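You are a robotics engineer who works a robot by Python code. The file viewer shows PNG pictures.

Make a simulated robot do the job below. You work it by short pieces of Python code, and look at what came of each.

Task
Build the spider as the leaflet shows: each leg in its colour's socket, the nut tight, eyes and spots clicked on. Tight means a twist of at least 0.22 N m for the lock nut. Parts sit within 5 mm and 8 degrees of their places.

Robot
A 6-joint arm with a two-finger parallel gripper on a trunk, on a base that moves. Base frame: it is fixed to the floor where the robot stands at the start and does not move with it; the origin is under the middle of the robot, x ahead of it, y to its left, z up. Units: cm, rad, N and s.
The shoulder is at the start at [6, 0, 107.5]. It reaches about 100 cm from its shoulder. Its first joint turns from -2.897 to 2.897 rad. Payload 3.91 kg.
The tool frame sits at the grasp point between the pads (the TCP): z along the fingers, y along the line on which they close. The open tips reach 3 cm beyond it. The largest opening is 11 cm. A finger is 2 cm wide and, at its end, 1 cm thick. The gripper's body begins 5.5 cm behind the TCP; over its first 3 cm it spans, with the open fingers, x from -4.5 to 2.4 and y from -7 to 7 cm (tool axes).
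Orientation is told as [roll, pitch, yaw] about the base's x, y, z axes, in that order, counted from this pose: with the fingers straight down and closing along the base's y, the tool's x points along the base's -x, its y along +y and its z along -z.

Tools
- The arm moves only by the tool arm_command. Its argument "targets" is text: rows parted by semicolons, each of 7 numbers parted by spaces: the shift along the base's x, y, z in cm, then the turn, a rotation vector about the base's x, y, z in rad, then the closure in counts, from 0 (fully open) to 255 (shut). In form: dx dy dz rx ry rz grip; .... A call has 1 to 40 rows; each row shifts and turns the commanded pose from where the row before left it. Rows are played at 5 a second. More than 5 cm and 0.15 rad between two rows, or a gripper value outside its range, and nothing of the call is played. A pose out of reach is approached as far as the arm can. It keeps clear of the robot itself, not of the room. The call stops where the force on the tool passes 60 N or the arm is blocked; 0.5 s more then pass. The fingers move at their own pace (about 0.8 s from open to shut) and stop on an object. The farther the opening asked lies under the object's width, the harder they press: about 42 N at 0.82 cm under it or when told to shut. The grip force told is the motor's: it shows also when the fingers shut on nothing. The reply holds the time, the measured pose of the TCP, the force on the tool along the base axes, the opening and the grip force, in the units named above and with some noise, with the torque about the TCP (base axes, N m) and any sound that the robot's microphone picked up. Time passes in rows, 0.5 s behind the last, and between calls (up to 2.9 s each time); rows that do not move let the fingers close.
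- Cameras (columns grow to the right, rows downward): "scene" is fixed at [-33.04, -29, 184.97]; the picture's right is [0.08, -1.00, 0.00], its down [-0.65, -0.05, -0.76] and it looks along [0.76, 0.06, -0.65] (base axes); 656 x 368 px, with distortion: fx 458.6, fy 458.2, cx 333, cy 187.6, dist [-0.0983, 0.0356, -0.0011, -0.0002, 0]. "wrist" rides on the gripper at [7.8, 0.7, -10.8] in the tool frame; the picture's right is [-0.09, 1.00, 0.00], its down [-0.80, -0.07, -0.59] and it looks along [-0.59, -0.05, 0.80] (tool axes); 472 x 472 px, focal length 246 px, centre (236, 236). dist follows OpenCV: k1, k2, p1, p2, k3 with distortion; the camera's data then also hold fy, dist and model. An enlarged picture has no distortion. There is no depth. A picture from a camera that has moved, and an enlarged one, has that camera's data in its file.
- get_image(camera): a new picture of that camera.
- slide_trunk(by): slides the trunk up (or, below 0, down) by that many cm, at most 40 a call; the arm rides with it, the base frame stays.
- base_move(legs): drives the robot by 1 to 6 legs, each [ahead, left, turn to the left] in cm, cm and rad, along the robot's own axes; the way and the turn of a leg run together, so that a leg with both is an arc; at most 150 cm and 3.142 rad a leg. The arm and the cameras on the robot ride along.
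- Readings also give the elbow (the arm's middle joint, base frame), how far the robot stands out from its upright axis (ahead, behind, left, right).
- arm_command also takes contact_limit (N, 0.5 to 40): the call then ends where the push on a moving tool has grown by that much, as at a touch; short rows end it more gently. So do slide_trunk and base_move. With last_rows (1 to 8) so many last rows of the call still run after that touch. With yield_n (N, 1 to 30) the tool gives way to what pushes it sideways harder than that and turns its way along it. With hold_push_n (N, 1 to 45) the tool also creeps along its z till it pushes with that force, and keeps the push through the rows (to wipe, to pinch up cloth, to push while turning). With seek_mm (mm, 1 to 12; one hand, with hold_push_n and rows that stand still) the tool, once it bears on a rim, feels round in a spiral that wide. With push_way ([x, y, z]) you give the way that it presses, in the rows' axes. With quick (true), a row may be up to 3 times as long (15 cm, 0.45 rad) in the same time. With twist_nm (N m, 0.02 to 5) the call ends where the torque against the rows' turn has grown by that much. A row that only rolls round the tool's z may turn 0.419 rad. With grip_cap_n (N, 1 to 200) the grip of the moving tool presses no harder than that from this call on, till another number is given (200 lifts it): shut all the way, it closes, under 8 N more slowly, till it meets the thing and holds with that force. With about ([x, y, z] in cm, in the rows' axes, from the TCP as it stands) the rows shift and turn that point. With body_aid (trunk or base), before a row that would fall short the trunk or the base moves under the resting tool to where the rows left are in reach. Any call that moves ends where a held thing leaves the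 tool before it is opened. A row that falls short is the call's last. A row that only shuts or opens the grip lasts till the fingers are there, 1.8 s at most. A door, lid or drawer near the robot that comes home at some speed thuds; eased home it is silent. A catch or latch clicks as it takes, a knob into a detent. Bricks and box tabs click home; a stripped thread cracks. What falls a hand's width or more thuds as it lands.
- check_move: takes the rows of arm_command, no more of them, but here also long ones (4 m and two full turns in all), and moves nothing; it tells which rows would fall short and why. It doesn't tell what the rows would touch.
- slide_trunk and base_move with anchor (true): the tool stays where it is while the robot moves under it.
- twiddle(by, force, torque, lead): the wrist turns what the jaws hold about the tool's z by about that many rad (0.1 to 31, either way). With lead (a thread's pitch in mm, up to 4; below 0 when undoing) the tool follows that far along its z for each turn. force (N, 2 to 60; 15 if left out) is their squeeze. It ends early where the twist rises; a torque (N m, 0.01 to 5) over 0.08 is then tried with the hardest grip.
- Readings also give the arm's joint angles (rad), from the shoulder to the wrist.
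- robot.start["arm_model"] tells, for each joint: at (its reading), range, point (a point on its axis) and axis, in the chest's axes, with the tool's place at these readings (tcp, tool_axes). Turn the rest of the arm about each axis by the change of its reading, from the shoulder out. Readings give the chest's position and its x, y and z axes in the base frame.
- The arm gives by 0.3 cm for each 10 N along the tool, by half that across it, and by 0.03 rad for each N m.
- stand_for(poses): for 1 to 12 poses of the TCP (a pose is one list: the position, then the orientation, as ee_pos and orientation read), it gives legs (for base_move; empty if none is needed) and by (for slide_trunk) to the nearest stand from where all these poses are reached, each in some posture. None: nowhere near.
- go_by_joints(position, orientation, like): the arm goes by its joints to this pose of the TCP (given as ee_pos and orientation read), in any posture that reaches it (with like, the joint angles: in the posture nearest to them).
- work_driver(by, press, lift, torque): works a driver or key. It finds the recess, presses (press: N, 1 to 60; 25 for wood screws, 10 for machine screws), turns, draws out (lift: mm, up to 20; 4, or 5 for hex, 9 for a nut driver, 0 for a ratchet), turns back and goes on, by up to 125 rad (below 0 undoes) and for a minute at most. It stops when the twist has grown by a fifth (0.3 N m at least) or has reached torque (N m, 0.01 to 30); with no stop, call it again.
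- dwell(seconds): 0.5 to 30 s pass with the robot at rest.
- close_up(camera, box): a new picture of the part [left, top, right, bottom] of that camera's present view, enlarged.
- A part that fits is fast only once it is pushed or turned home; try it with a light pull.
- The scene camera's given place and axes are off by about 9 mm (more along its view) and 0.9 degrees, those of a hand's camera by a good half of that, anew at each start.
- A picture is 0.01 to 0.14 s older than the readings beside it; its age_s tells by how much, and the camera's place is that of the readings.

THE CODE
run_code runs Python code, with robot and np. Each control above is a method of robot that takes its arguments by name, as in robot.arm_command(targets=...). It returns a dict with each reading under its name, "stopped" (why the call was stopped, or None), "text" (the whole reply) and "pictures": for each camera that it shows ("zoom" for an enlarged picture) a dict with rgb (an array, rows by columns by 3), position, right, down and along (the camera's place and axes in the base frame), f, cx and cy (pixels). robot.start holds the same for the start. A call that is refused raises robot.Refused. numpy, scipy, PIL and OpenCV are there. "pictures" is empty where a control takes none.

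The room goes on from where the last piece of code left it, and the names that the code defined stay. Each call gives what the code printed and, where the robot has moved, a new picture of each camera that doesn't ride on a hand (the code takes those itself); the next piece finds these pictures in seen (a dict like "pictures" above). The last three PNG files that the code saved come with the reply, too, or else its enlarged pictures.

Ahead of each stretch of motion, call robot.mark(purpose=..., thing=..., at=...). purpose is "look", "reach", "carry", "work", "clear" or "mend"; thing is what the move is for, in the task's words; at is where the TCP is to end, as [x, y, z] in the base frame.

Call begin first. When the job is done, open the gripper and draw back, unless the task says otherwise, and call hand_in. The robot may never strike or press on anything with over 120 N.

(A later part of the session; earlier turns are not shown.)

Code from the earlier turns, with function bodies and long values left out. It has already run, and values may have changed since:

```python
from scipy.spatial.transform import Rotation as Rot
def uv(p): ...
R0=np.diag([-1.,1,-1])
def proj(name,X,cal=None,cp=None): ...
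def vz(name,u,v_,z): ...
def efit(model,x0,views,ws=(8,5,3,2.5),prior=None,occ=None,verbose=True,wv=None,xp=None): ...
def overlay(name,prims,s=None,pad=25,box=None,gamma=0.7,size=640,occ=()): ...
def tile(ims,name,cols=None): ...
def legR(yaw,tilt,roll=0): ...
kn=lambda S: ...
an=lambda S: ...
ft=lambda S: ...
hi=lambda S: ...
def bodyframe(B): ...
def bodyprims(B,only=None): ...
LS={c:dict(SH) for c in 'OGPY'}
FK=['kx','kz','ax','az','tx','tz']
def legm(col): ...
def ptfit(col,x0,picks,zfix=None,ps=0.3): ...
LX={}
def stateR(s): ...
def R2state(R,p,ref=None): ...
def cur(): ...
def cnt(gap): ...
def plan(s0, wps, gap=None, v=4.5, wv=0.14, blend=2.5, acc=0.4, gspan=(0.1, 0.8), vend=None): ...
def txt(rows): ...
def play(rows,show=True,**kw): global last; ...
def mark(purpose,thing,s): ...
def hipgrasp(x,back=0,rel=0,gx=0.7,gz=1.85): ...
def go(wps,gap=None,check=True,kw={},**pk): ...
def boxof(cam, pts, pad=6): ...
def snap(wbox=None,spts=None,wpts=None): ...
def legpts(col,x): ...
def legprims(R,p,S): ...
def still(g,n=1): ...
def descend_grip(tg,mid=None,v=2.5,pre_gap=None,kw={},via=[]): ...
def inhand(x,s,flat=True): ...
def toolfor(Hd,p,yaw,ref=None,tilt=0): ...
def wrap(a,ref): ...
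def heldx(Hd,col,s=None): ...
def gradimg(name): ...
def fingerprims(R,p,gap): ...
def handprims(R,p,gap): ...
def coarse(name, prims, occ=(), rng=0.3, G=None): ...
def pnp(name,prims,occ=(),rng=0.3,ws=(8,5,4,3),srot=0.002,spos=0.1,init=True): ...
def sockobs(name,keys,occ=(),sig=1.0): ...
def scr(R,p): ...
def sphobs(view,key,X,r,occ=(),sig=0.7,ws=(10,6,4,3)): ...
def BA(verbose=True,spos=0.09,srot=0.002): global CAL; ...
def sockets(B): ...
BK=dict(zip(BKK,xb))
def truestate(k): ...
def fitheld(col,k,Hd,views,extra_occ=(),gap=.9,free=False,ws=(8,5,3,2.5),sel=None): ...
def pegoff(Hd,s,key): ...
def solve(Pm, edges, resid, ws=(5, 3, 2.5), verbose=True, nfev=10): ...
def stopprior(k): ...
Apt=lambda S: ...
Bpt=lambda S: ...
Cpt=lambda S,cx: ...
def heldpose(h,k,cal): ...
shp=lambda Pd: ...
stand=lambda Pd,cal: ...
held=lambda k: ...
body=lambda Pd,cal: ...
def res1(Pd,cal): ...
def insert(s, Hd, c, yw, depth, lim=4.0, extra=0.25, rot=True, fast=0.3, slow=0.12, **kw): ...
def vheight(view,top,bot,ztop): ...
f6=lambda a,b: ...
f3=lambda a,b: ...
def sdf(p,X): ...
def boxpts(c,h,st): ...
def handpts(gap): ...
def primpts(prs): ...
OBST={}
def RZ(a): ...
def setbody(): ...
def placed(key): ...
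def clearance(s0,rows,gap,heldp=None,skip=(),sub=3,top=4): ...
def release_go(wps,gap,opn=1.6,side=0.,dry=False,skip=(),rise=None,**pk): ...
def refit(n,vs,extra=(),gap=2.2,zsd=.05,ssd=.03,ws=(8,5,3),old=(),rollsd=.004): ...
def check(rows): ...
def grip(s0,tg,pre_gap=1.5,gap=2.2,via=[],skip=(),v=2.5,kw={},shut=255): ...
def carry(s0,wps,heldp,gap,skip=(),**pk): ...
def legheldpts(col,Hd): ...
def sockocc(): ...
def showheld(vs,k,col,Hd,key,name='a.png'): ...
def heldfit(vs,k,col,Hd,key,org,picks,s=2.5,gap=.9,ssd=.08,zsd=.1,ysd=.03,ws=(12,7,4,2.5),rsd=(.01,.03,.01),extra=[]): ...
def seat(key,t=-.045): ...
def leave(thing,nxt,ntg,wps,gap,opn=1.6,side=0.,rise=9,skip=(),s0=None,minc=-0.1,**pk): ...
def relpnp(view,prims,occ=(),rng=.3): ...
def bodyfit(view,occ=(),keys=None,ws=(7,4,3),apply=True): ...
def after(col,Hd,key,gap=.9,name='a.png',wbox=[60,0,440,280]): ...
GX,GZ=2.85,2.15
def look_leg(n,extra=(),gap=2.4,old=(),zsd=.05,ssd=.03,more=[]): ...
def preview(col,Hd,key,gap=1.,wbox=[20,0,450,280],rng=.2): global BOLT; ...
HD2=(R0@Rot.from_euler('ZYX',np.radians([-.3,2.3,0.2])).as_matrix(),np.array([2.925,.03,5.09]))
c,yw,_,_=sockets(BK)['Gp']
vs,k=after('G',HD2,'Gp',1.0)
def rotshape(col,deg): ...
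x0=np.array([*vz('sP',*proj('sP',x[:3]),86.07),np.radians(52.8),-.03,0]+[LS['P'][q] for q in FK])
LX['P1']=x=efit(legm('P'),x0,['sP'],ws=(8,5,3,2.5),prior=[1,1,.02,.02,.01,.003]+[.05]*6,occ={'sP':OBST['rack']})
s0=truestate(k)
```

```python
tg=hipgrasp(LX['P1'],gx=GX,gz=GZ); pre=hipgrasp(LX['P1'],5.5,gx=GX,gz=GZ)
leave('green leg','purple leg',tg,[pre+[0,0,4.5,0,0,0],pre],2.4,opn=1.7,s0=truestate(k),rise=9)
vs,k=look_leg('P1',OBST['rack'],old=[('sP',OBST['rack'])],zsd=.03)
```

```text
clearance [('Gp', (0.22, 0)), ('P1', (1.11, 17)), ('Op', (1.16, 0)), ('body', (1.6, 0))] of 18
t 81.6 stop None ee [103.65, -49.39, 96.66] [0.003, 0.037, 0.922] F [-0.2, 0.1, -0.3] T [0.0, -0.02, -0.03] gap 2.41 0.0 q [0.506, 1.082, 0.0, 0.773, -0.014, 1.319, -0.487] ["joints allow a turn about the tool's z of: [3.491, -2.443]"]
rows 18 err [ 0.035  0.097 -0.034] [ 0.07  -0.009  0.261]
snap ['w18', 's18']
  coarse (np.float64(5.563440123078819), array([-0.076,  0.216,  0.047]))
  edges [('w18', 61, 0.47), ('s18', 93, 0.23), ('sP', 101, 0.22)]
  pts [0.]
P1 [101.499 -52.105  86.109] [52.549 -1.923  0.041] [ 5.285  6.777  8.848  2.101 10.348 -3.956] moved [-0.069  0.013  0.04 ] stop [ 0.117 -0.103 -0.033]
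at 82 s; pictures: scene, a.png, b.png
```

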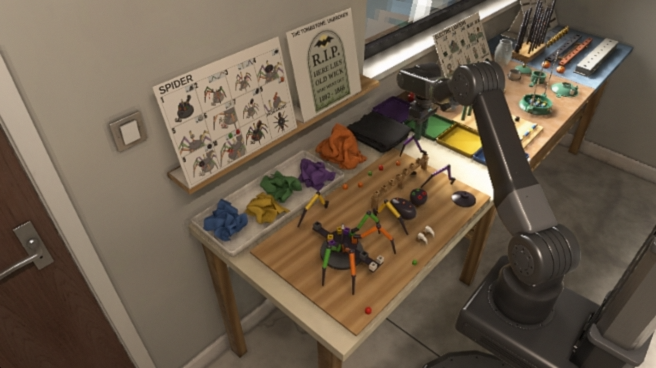

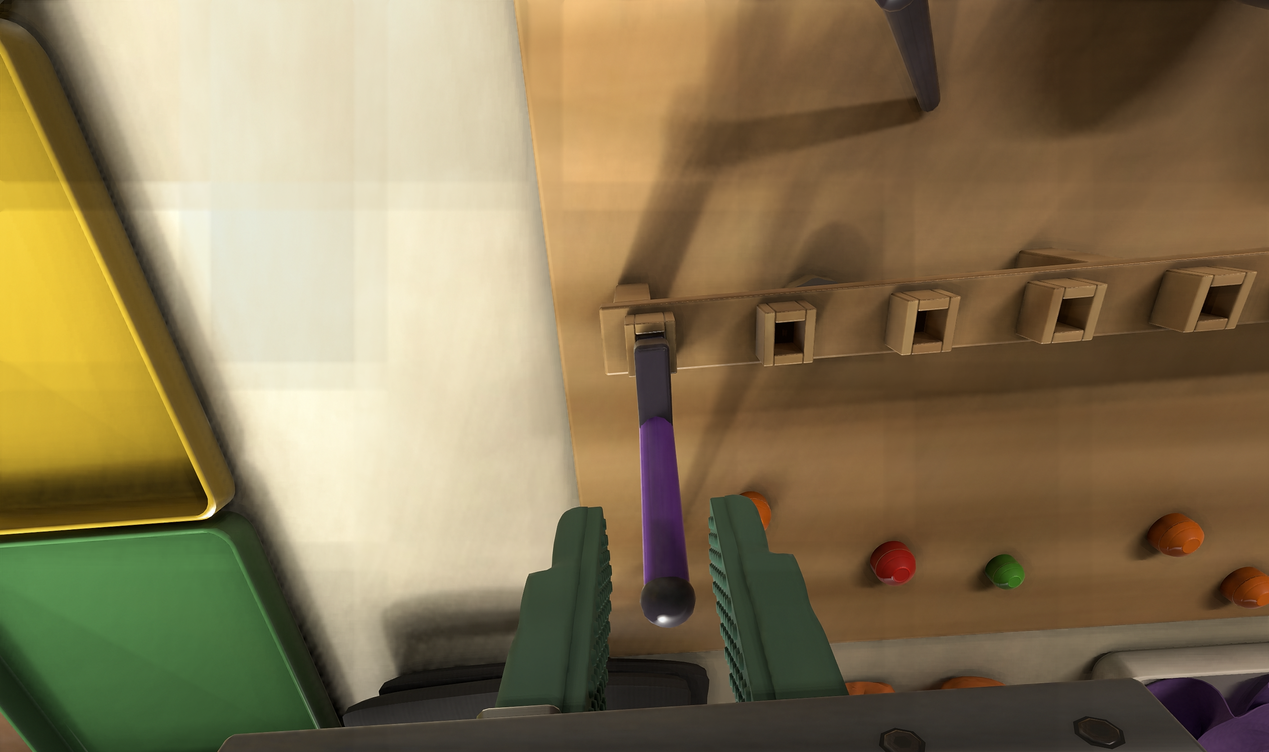

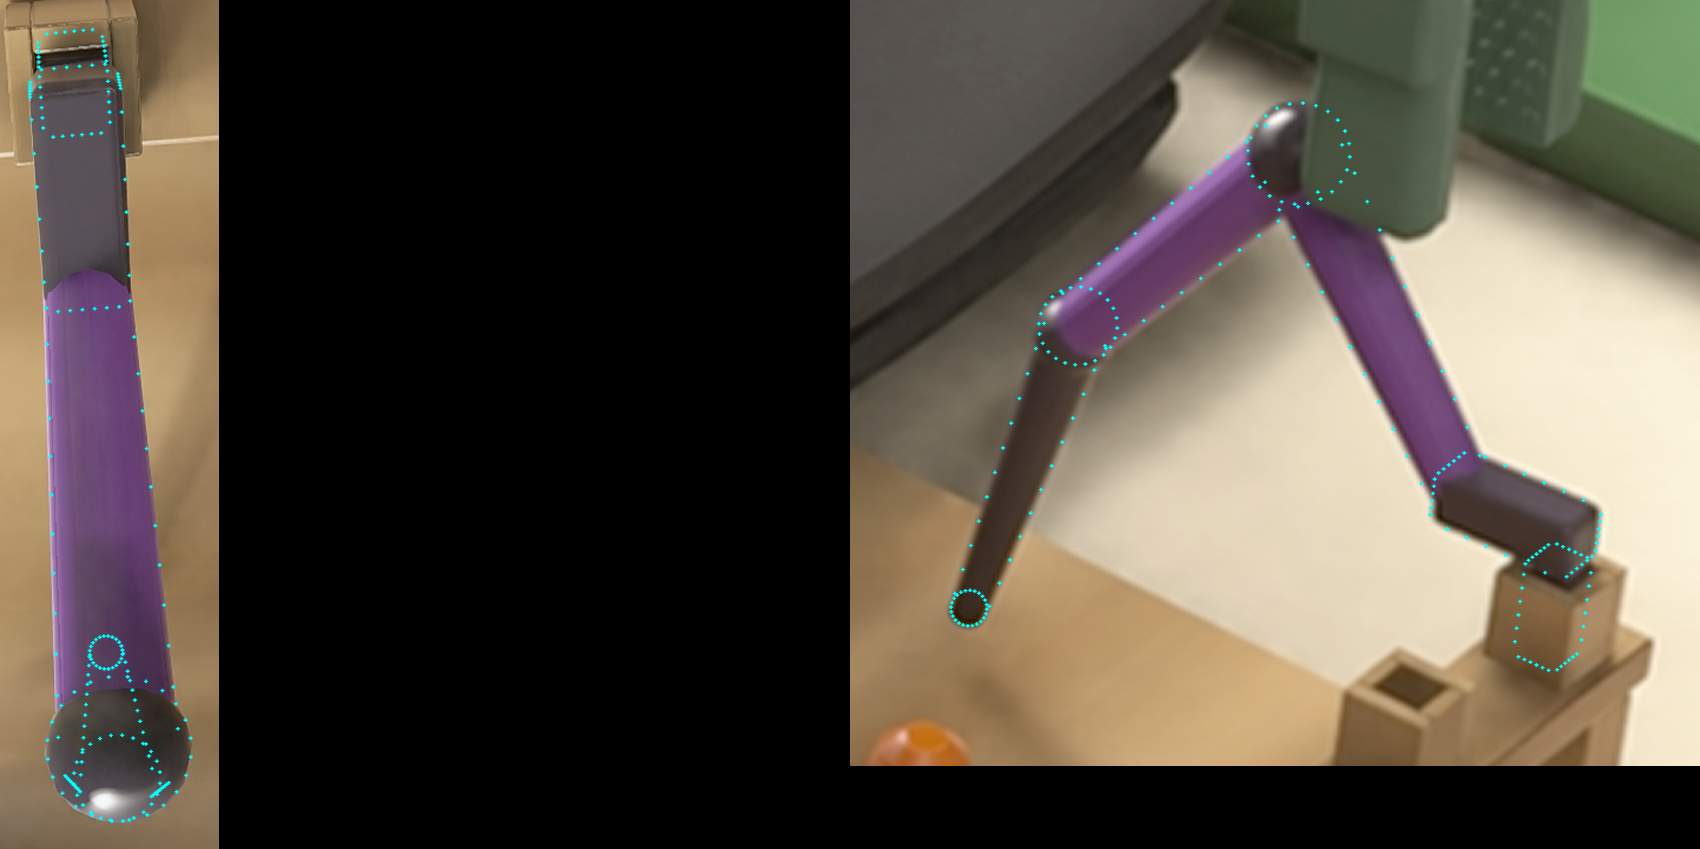

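```python
x=LX['P1']; tg=hipgrasp(x,gx=GX,gz=GZ); r=grip(truestate(k),tg,pre_gap=1.7,gap=2.4); assert .9<r['finger_gap']<1.3
HD=inhand(x,tg); del OBST['P1']
c,yw,_,_=sockets(BK)['Pp']; tgt=toolfor(HD,c+[0,0,.8],yw)
mark('carry','purple leg',toolfor(HD,c-[0,0,1.6],yw))
r=play([[0,0,d,0,0,0,255] for d in (.3,.5,.5,.5,.5)],contact_limit=8); assert not r['stopped']
s1=tg+[0,0,2.3,0,0,0]; up=tg+[0,0,10,0,0,0]; ov=tgt+[0,0,6,0.05,0,0]; mid=(up+ov)/2; mid[2]=102.5
hp=legheldpts('P',HD); o=clearance(s1,plan(s1,[up,mid,ov,tgt],blend=[4,8,3],vend=.25),1.1,hp,top=6); assert o[0][1][0]>.3
carry(s1,[up,mid,ov,tgt],hp,1.1,blend=[4,8,3],vend=.25)
vs,k=preview('P',HD,'Pp',gap=1.0); showheld(vs,k,'P',HD,'Pp')
```

```text
clearance [('P1', (0.55, 1)), ('rack', (1.08, 4)), ('board', (7.25, 4)), ('P2', (10.03, 4))] of 5
t 83.9 stop None ee [103.28, -49.74, 91.07] [0.001, 0.029, 0.912] F [0.8, 1.7, 0.4] T [0.03, 0.01, -0.01] gap 1.01 42.0 q [0.508, 1.138, 0.0, 0.824, -0.016, 1.208, -0.476] ['mean force: [0.36, 0.94, 0.78]', "joints allow a turn about the tool's z of: [3.491, -2.443]"]
t 85.3 stop None ee [103.29, -49.54, 93.54] [0.001, 0.031, 0.912] F [-1.5, -0.1, -0.1] T [-0.02, 0.0, -0.01] gap 1.01 41.9 q [0.506, 1.108, 0.0, 0.813, -0.017, 1.248, -0.476] ["joints allow a turn about the tool's z of: [3.491, -2.443]"]
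  clearance [('body', (0.8, 14)), ('Gp', (1.11, 14)), ('rack', (1.34, 0)), ('bolt', (2.8, 13)), ('Op', (2.95, 14)), ('board', (3.55, 0))] of 15
  clearance [('body', (0.8, 14)), ('Gp', (1.11, 14)), ('rack', (1.34, 0)), ('bolt', (2.8, 13))] of 15
t 89.4 stop None ee [64.13, -27.18, 94.11] [-0.003, 0.005, -0.316] F [0.7, 0.1, -0.3] T [0.0, -0.02, -0.03] gap 1.01 42.7 q [-0.237, 0.775, 0.0, 1.492, 0.009, 0.878, 1.485] ["joints allow a turn about the tool's z of: [1.396, -4.363]"]
snap ['w19', 's19']
  fit {'s19': (301, 0.17)}
  body shift s19 [-0.001  0.002] 0.008734965981891355
  pnp w19 n 271 med 0.48 rot [ 0.218 -0.71   0.786] pos [-0.232  0.024 -0.023]
  peg in socket frame [-0.13  -0.097  0.885] angles zyx [ 0.046  0.368 -0.232]
box [1181, 718, 1461, 1168] s 2.5
at 89 s; pictures: scene, a.png
```

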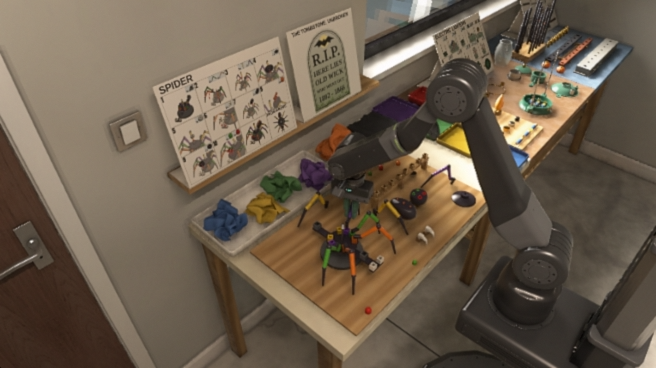

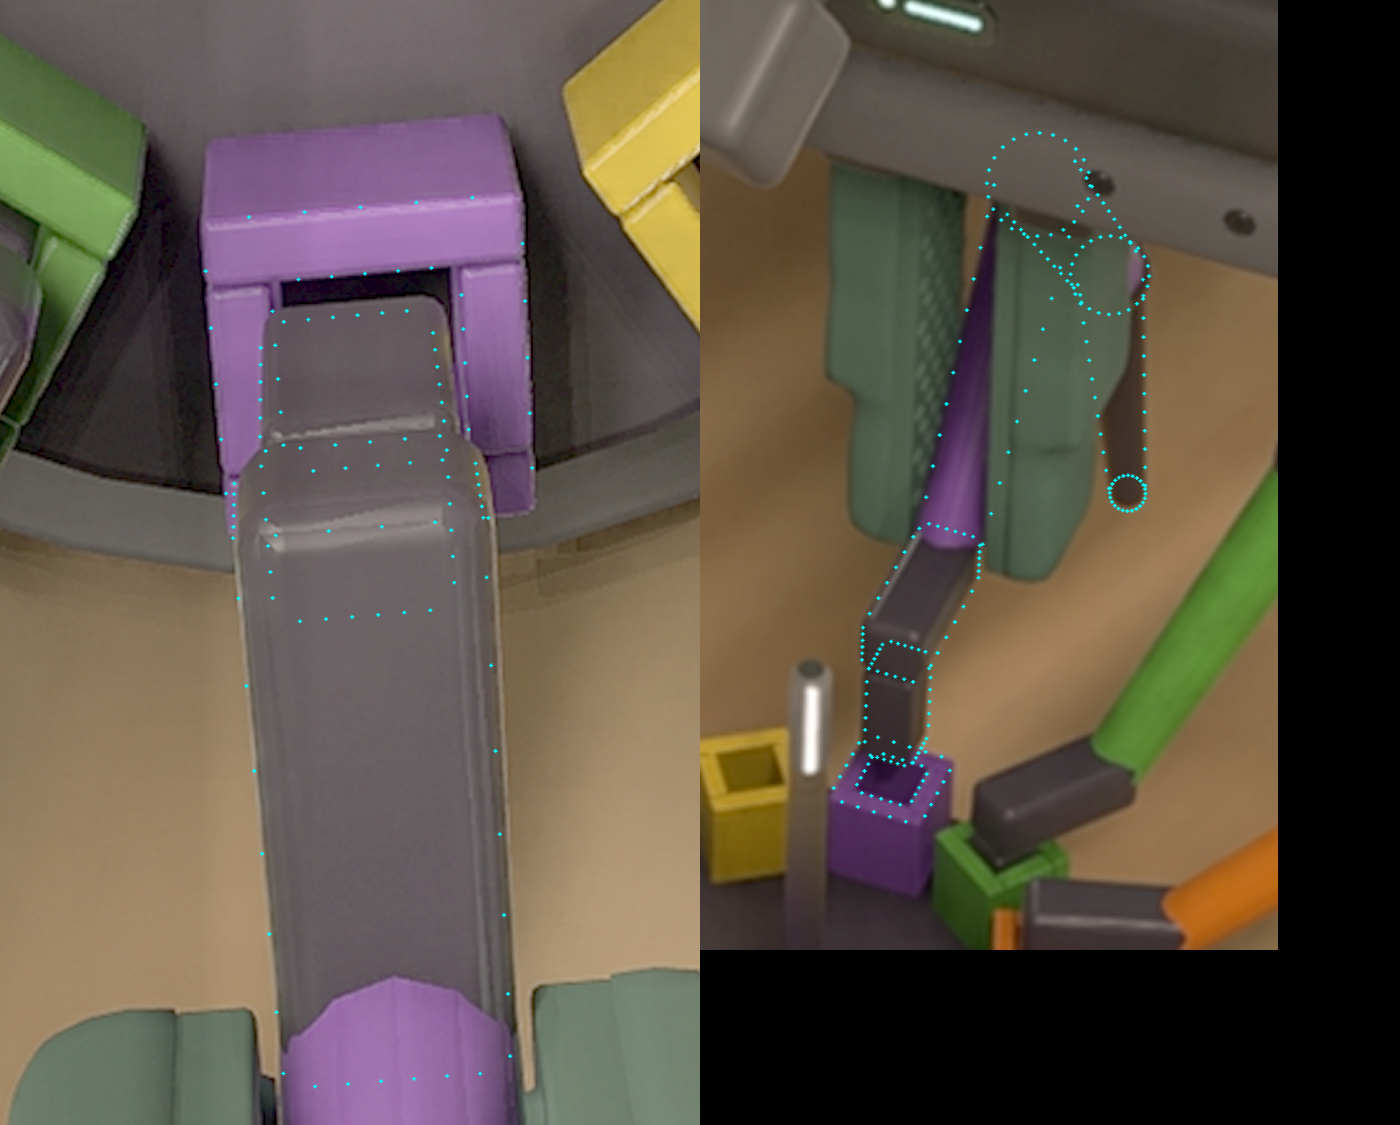

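```python
HD2=heldfit(vs,k,'P',HD,'Pp',(1181,718),dict(A=(354,300),B=(362,440)),gap=1.0,ssd=.05,rsd=(.01,.015,.015),ws=(6,4,2.5))
showheld(vs,k,'P',HD2,'Pp','b.png')
def do_insert(k,col,Hd,key,gap=1.0,lim=7,rotmin=.8):
    c,yw,_,_=sockets(BK)[key]; s=truestate(k); ang=np.degrees(Rot.from_matrix(legR(yw,0,0)@(stateR(s)@Hd[0]).T).magnitude())
    r=insert(s,Hd,c,yw,1.6,lim=lim,extra=.3,rot=ang>rotmin); return after(col,Hd,key,gap)
d=np.abs(HD2[1]-HD[1]); assert d.max()<.25
vs,k=do_insert(k,'P',HD2,'Pp')
```

```text
edges [('s19', 56, 0.32)]
  pts [ 0.  -0.5  1.4 -0.2 -1. ]
  h [2.946 0.036 5.067] [-0.497  1.498  0.042] sd [0.012 0.006 0.031] [0.219 0.287 0.262] shape [ 5.248  6.801  8.833  2.001 10.381 -3.922] [-0.002  0.001  0.003  0.001  0.031  0.028]
  peg in socket frame [-0.226 -0.061  0.969] angles zyx [-0.457  1.865 -0.193]
box [1184, 711, 1464, 1161] s 2.5
  insert d [0.079 0.045 0.094] rot [-0.405 -1.83   0.454] h 0.97 rows 18
t 93.8 stop stopped in row 19: the force on the tool changed by as much as was asked; the commanded pose now lies on the row's line, as far along as the tool got ee [64.3, -27.17, 91.57] [0.003, -0.031, -0.313] F [1.6, 0.4, 0.5] T [0.01, -0.06, -0.02] gap 1.01 42.1 q [-0.25, 0.819, 0.0, 1.515, -0.044, 0.803, 1.529] ["joints allow a turn about the tool's z of: [1.396, -4.538]", "stopped in row 19: the force on the tool changed by as much as was asked; the commanded pose now lies on the row's line, as far along as the tool got"]
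  went 2.5521908492610663 of 2.5687640839587176
snap ['w20', 's20']
  fit {'s20': (271, 0.17)}
  body shift s20 [-0.    -0.001] 0.004938444022108624
  pnp w20 n 179 med 0.6 rot [ 0.831 -0.237  1.768] pos [0.079 0.078 0.025]
  peg in socket frame [ 0.094  0.043 -1.666] angles zyx [-0.17  -0.342  0.182]
at 94 s; pictures: scene, b.png, a.png
```

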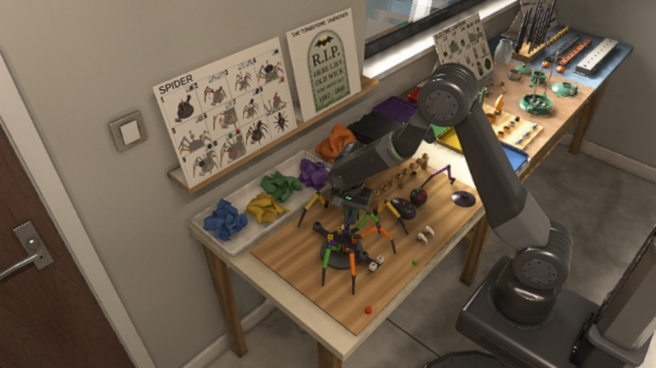

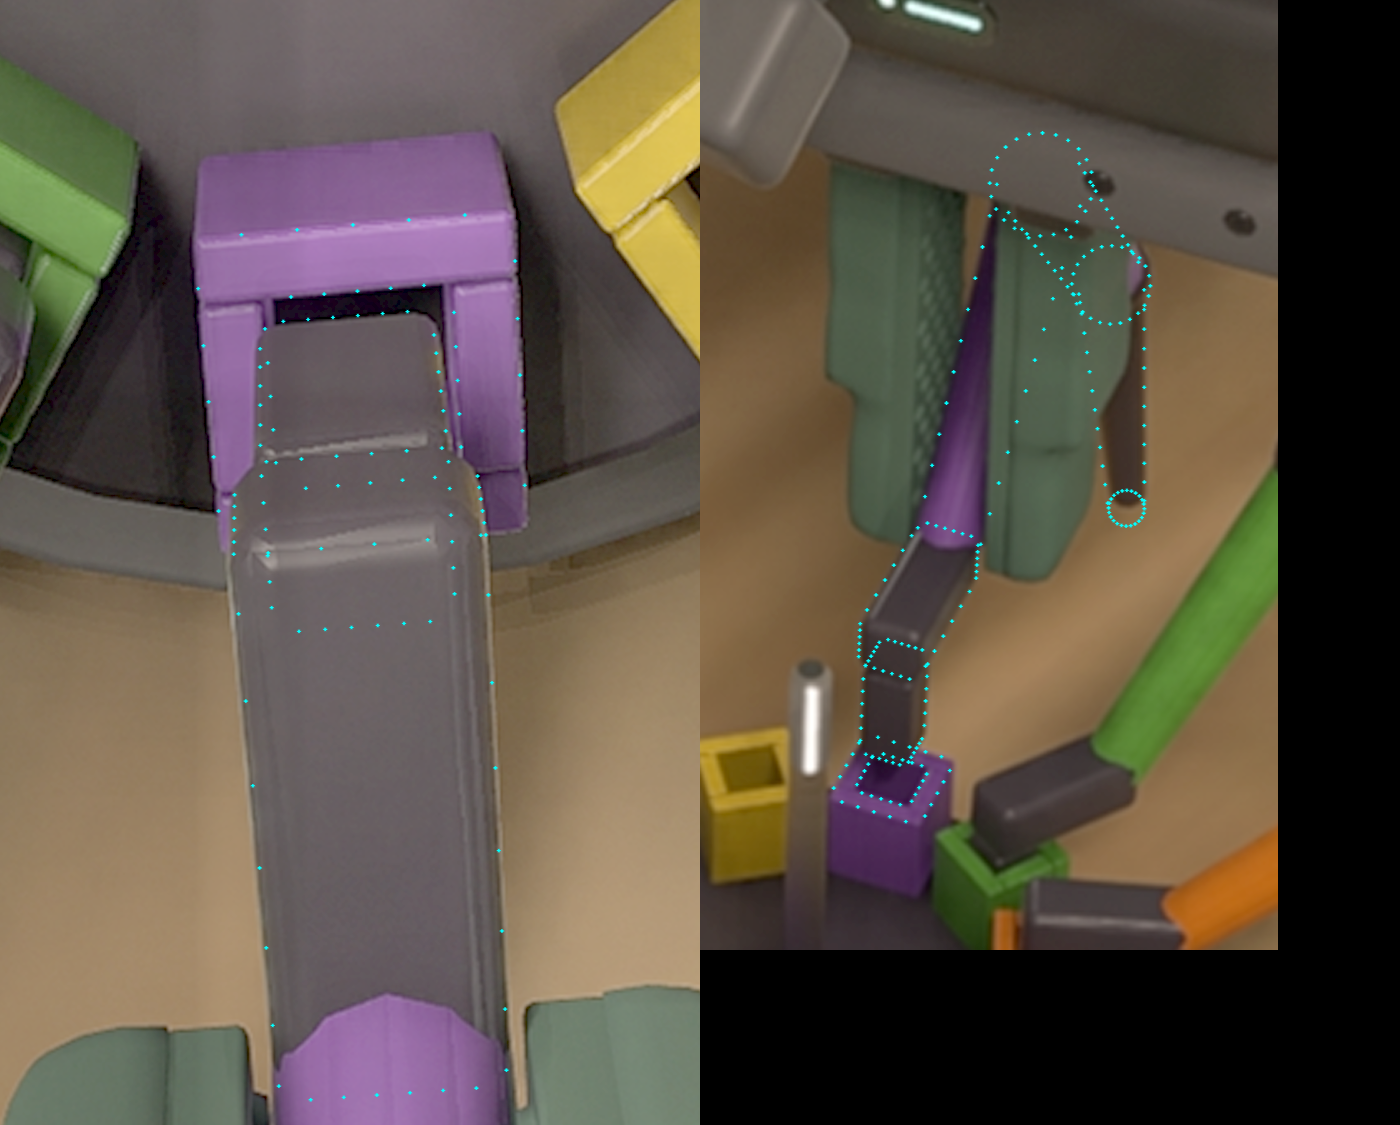

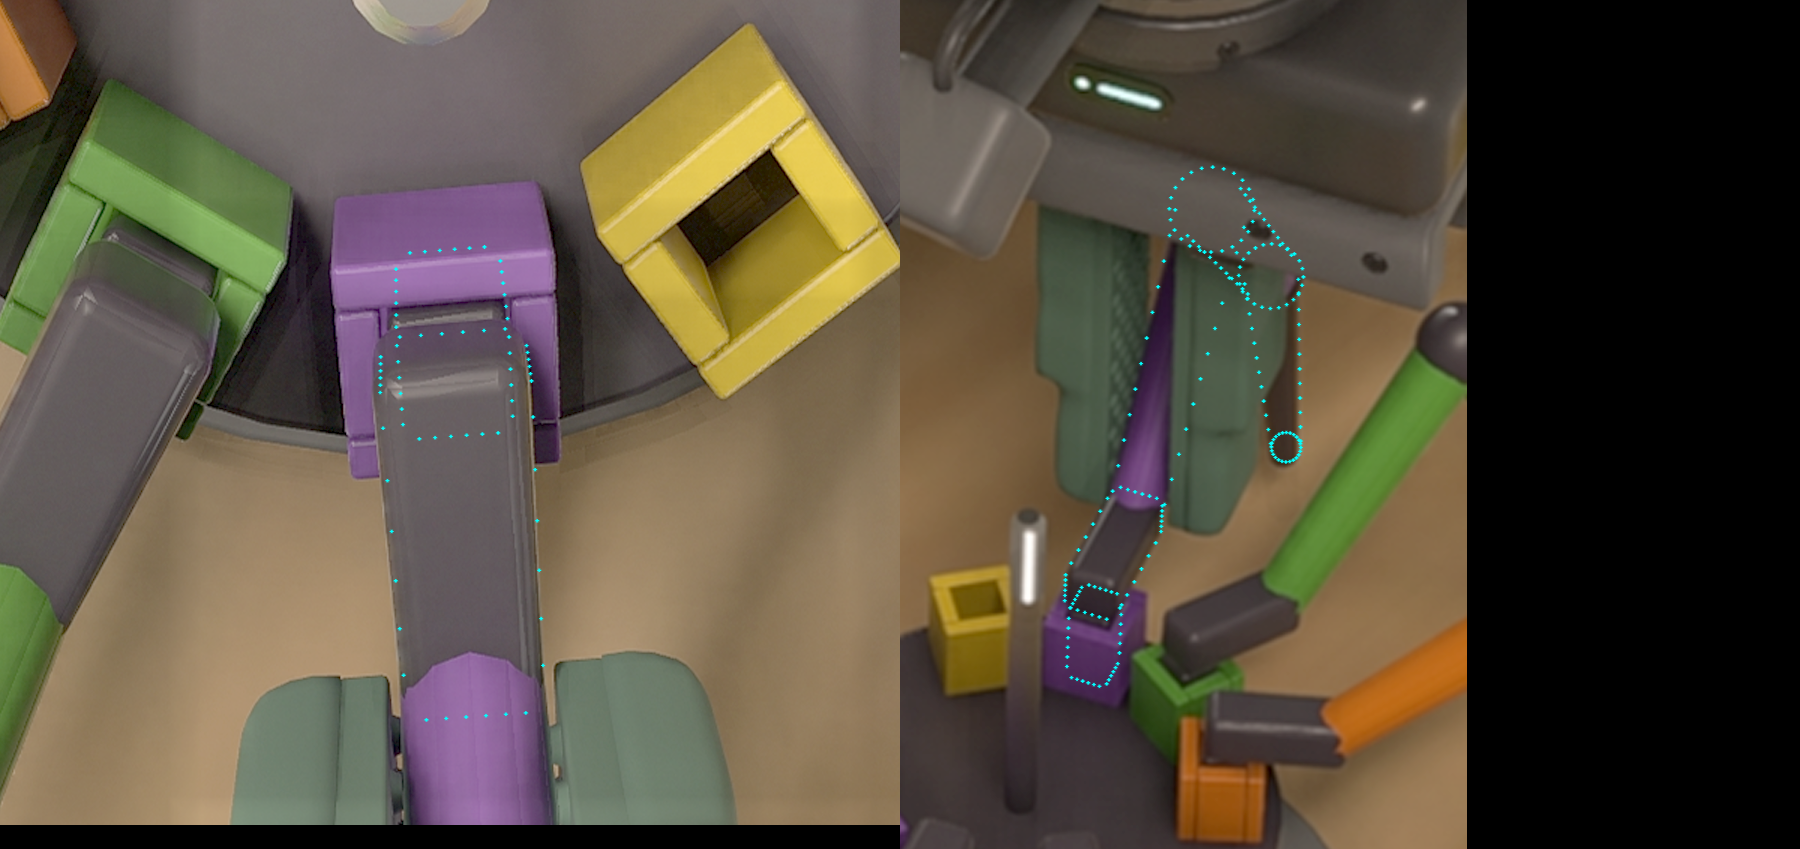

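```python
seat('Pp')
tg=hipgrasp(LX['P2'],gx=GX,gz=GZ); pre=hipgrasp(LX['P2'],5.5,gx=GX,gz=GZ); s0=truestate(k)
leave('purple leg','purple leg',tg,[pre+[0,0,7.5,0,0,0],pre],2.4,opn=1.7,s0=s0,rise=9)
vs,k=look_leg('P2',zsd=.04)
```

```text
clearance [('Pp', (0.26, 0)), ('P2', (1.1, 20)), ('Gp', (1.17, 0)), ('body', (1.62, 0))] of 21
t 100.1 stop None ee [94.07, -62.66, 92.0] [0.007, -0.372, 1.825] F [0.2, -0.4, -0.5] T [0.02, 0.03, -0.01] gap 2.45 0.0 q [0.799, 0.923, 0.0, 1.232, 0.419, 1.075, -1.908] ["joints allow a turn about the tool's z of: [4.887, -1.047]"]
rows 21 err [0.104 0.07  0.045] [ 0.1   -0.255  0.272]
snap ['w21', 's21']
  coarse (np.float64(5.444577299066737), array([-0.219,  0.108,  0.143]))
  edges [('w21', 76, 0.78), ('s21', 128, 0.14)]
  pts [0.]
P2 [ 93.573 -61.496  81.082] [104.945  21.759  -0.083] [ 5.276  6.798  8.871  1.983 10.366 -3.949] moved [-0.123  0.041  0.074] stop [ 0.053 -0.011 -0.095]
at 100 s; pictures: scene, a.png, b.png
```

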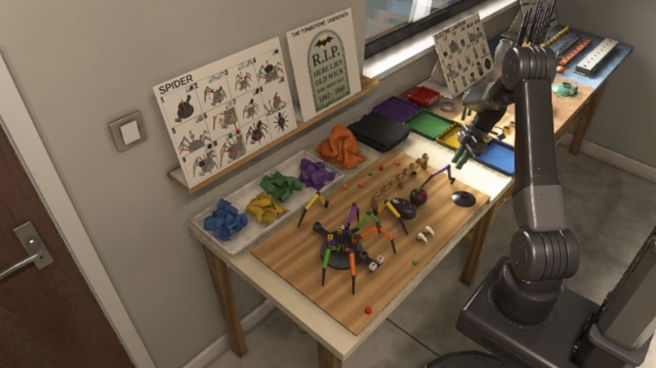

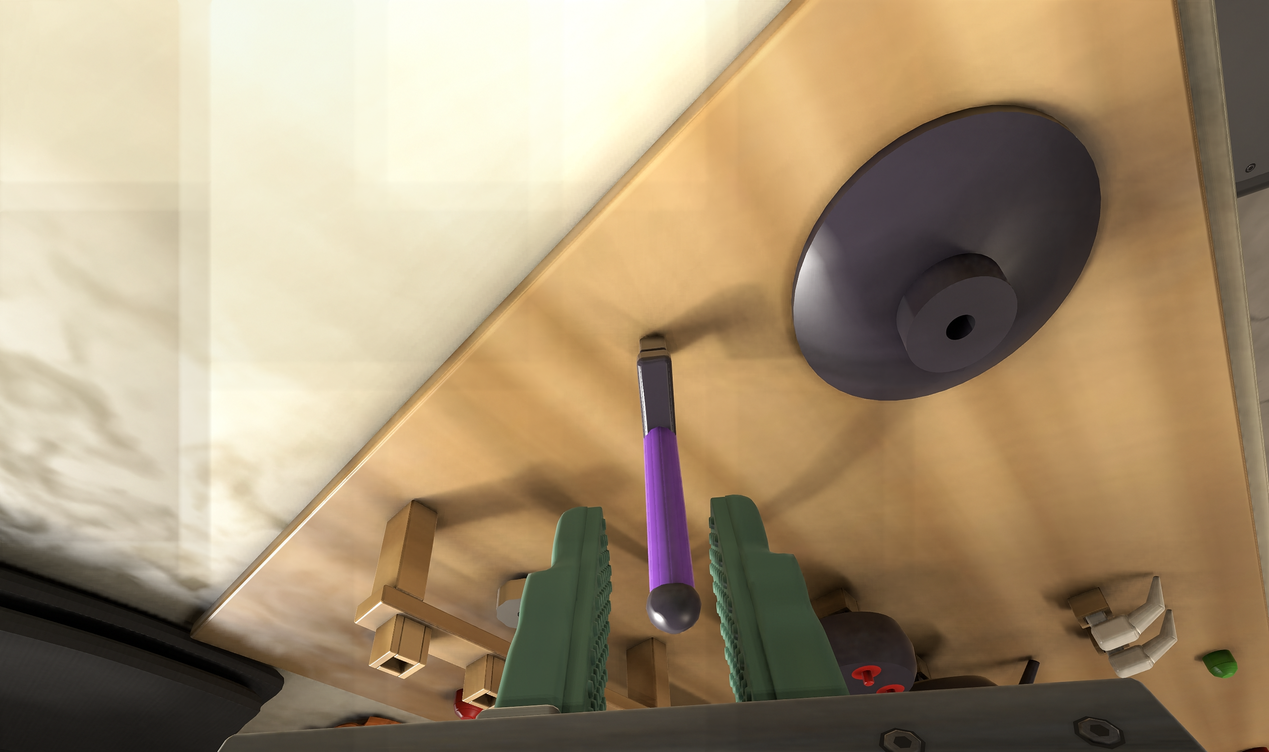

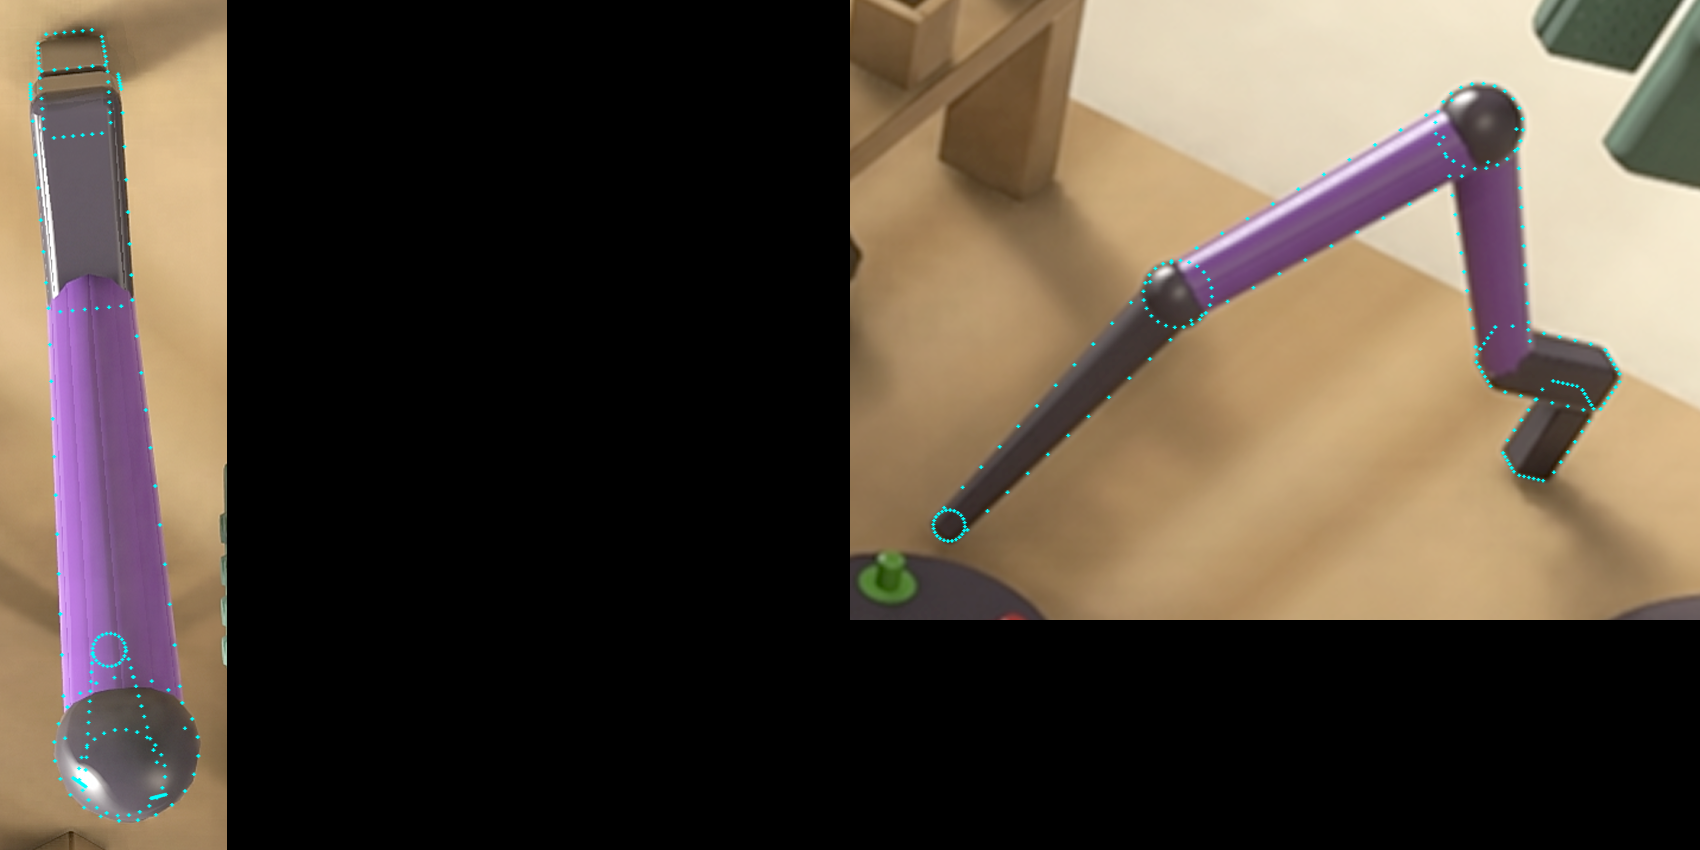

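```python
x=LX['P2']; tg=hipgrasp(x,gx=GX,gz=GZ); r=grip(truestate(k),tg,pre_gap=1.7,gap=2.4); assert .9<r['finger_gap']<1.3
HD=inhand(x,tg); del OBST['P2']
c,yw,_,_=sockets(BK)['Pm']; yw=wrap(yw,2); tgt=toolfor(HD,c+[0,0,.8],yw)
up=tg+[0,0,14,0,-.12,0]; ov=tgt+[0,0,9.5,0,0,0]; mid=(up+ov)/2; mid[2]=ov[2]+1.5
hp=legheldpts('P',HD); o=clearance(tg,plan(tg,[up,mid,ov,tgt],blend=[4,8,3],vend=.25),1.1,hp,top=6,skip=['board']); assert o[0][1][0]>.3
mark('carry','purple leg',toolfor(HD,c-[0,0,1.6],yw))
carry(tg,[up,mid,ov,tgt],hp,1.1,blend=[4,8,3],vend=.25,skip=['board'])
vs,k=preview('P',HD,'Pm',gap=1.0); showheld(vs,k,'P',HD,'Pm')
```

```text
clearance [('P2', (0.5, 1)), ('board', (2.89, 4)), ('cap', (3.15, 4)), ('rack', (8.01, 4))] of 5
t 102.7 stop None ee [93.34, -60.79, 86.97] [0.001, -0.383, 1.828] F [0.4, -0.2, -0.1] T [-0.02, 0.0, 0.0] gap 0.99 42.1 q [0.77, 0.998, 0.0, 1.257, 0.464, 0.974, -1.943] ['mean force: [0.17, 0.12, -0.12]', "joints allow a turn about the tool's z of: [4.887, -1.047]"]
  clearance [('body', (0.8, 19)), ('Gm', (1.1, 19)), ('Pp', (2.58, 11)), ('bolt', (2.8, 18)), ('Om', (2.95, 19)), ('cap', (3.98, 0))] of 20
  clearance [('body', (0.8, 19)), ('Gm', (1.1, 19)), ('Pp', (2.58, 11)), ('bolt', (2.8, 18))] of 20
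t 107.9 stop None ee [54.35, -19.91, 94.22] [-0.005, 0.002, 2.193] F [0.0, 0.6, -0.2] T [-0.02, -0.01, 0.01] gap 0.99 41.8 q [-0.461, 0.817, 0.0, 1.403, -0.005, 0.916, -0.794] ["joints allow a turn about the tool's z of: [3.665, -2.094]"]
snap ['w22', 's22']
  fit {'s22': (159, 0.19)}
  body shift s22 [ 0.012 -0.001] 0.006798050741612488
  pnp w22 n 185 med 0.43 rot [-0.144  0.537  0.371] pos [-0.024 -0.128 -0.077]
  peg in socket frame [0.225 0.061 0.904] angles zyx [-0.049  0.028 -0.253]
box [1181, 718, 1461, 1168] s 2.5
at 108 s; pictures: scene, a.png
```

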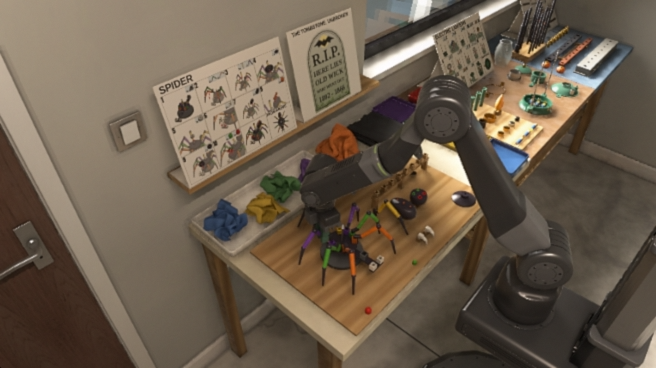

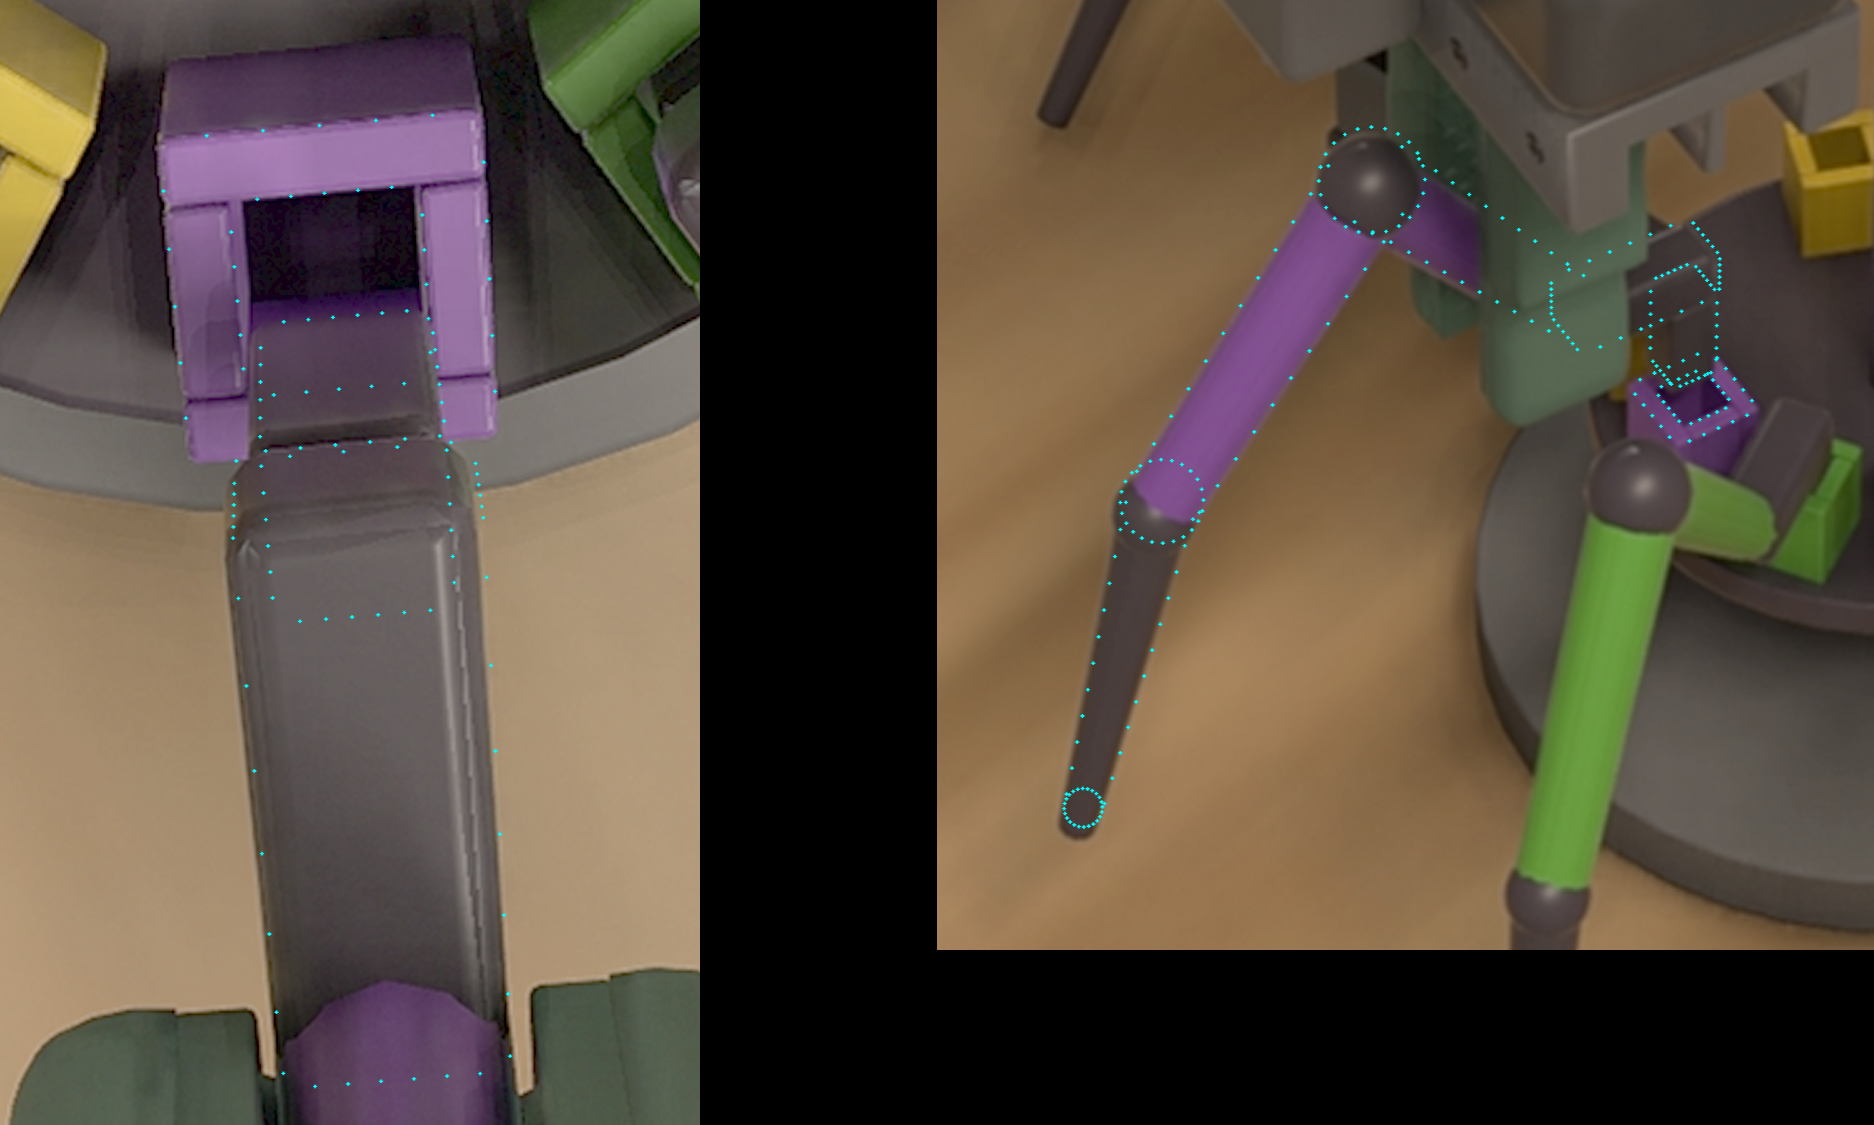

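```python
HD2=heldfit(vs,k,'P',HD,'Pm',(1181,718),dict(A=(336,314),B=(346,444)),gap=1.0,ssd=.05,rsd=(.01,.015,.015),ws=(8,5,2.5))
showheld(vs,k,'P',HD2,'Pm','b.png')
d=np.abs(HD2[1]-HD[1]); assert d.max()<.25
vs,k=do_insert(k,'P',HD2,'Pm',rotmin=1.2)
```

```text
edges [('s22', 92, 0.25)]
  pts [ 0.   0.6  0.8 -0.3 -0.5]
  h [ 2.834 -0.037  5.293] [-0.084  0.616 -0.204] sd [0.009 0.006 0.023] [0.211 0.228 0.223] shape [ 5.218  6.81   8.881  2.015 10.463 -3.971] [-0.03   0.008  0.047  0.014  0.082 -0.049]
  peg in socket frame [0.241 0.024 0.761] angles zyx [-0.135  0.643 -0.457]
box [1178, 716, 1458, 1166] s 2.5
  insert d [ 0.16  -0.182  0.   ] rot [0. 0. 0.] h 0.76 rows 18
t 110.2 stop stopped in row 9: the force on the tool changed by as much as was asked; the commanded pose now lies on the row's line, as far along as the tool got ee [54.65, -20.17, 93.24] [-0.005, -0.001, 2.194] F [-1.3, 1.5, 1.2] T [0.04, 0.08, -0.02] gap 0.99 42.3 q [-0.454, 0.831, 0.0, 1.414, -0.002, 0.892, -0.801] ["joints allow a turn about the tool's z of: [3.665, -2.094]", "stopped in row 9: the force on the tool changed by as much as was asked; the commanded pose now lies on the row's line, as far along as the tool got"]
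  went 0.9429770762309744 of 2.361269788746219
snap ['w23', 's23']
  fit {'s23': (122, 0.18)}
  body shift s23 [-0.008  0.009] 0.02792871029744912
  pnp w23 n 152 med 0.37 rot [ 0.404 -0.243  0.95 ] pos [-0.002 -0.003 -0.001]
  peg in socket frame [-0.122 -0.067 -0.211] angles zyx [-0.166  0.502 -0.42 ]
at 110 s; pictures: scene, b.png, a.png
```

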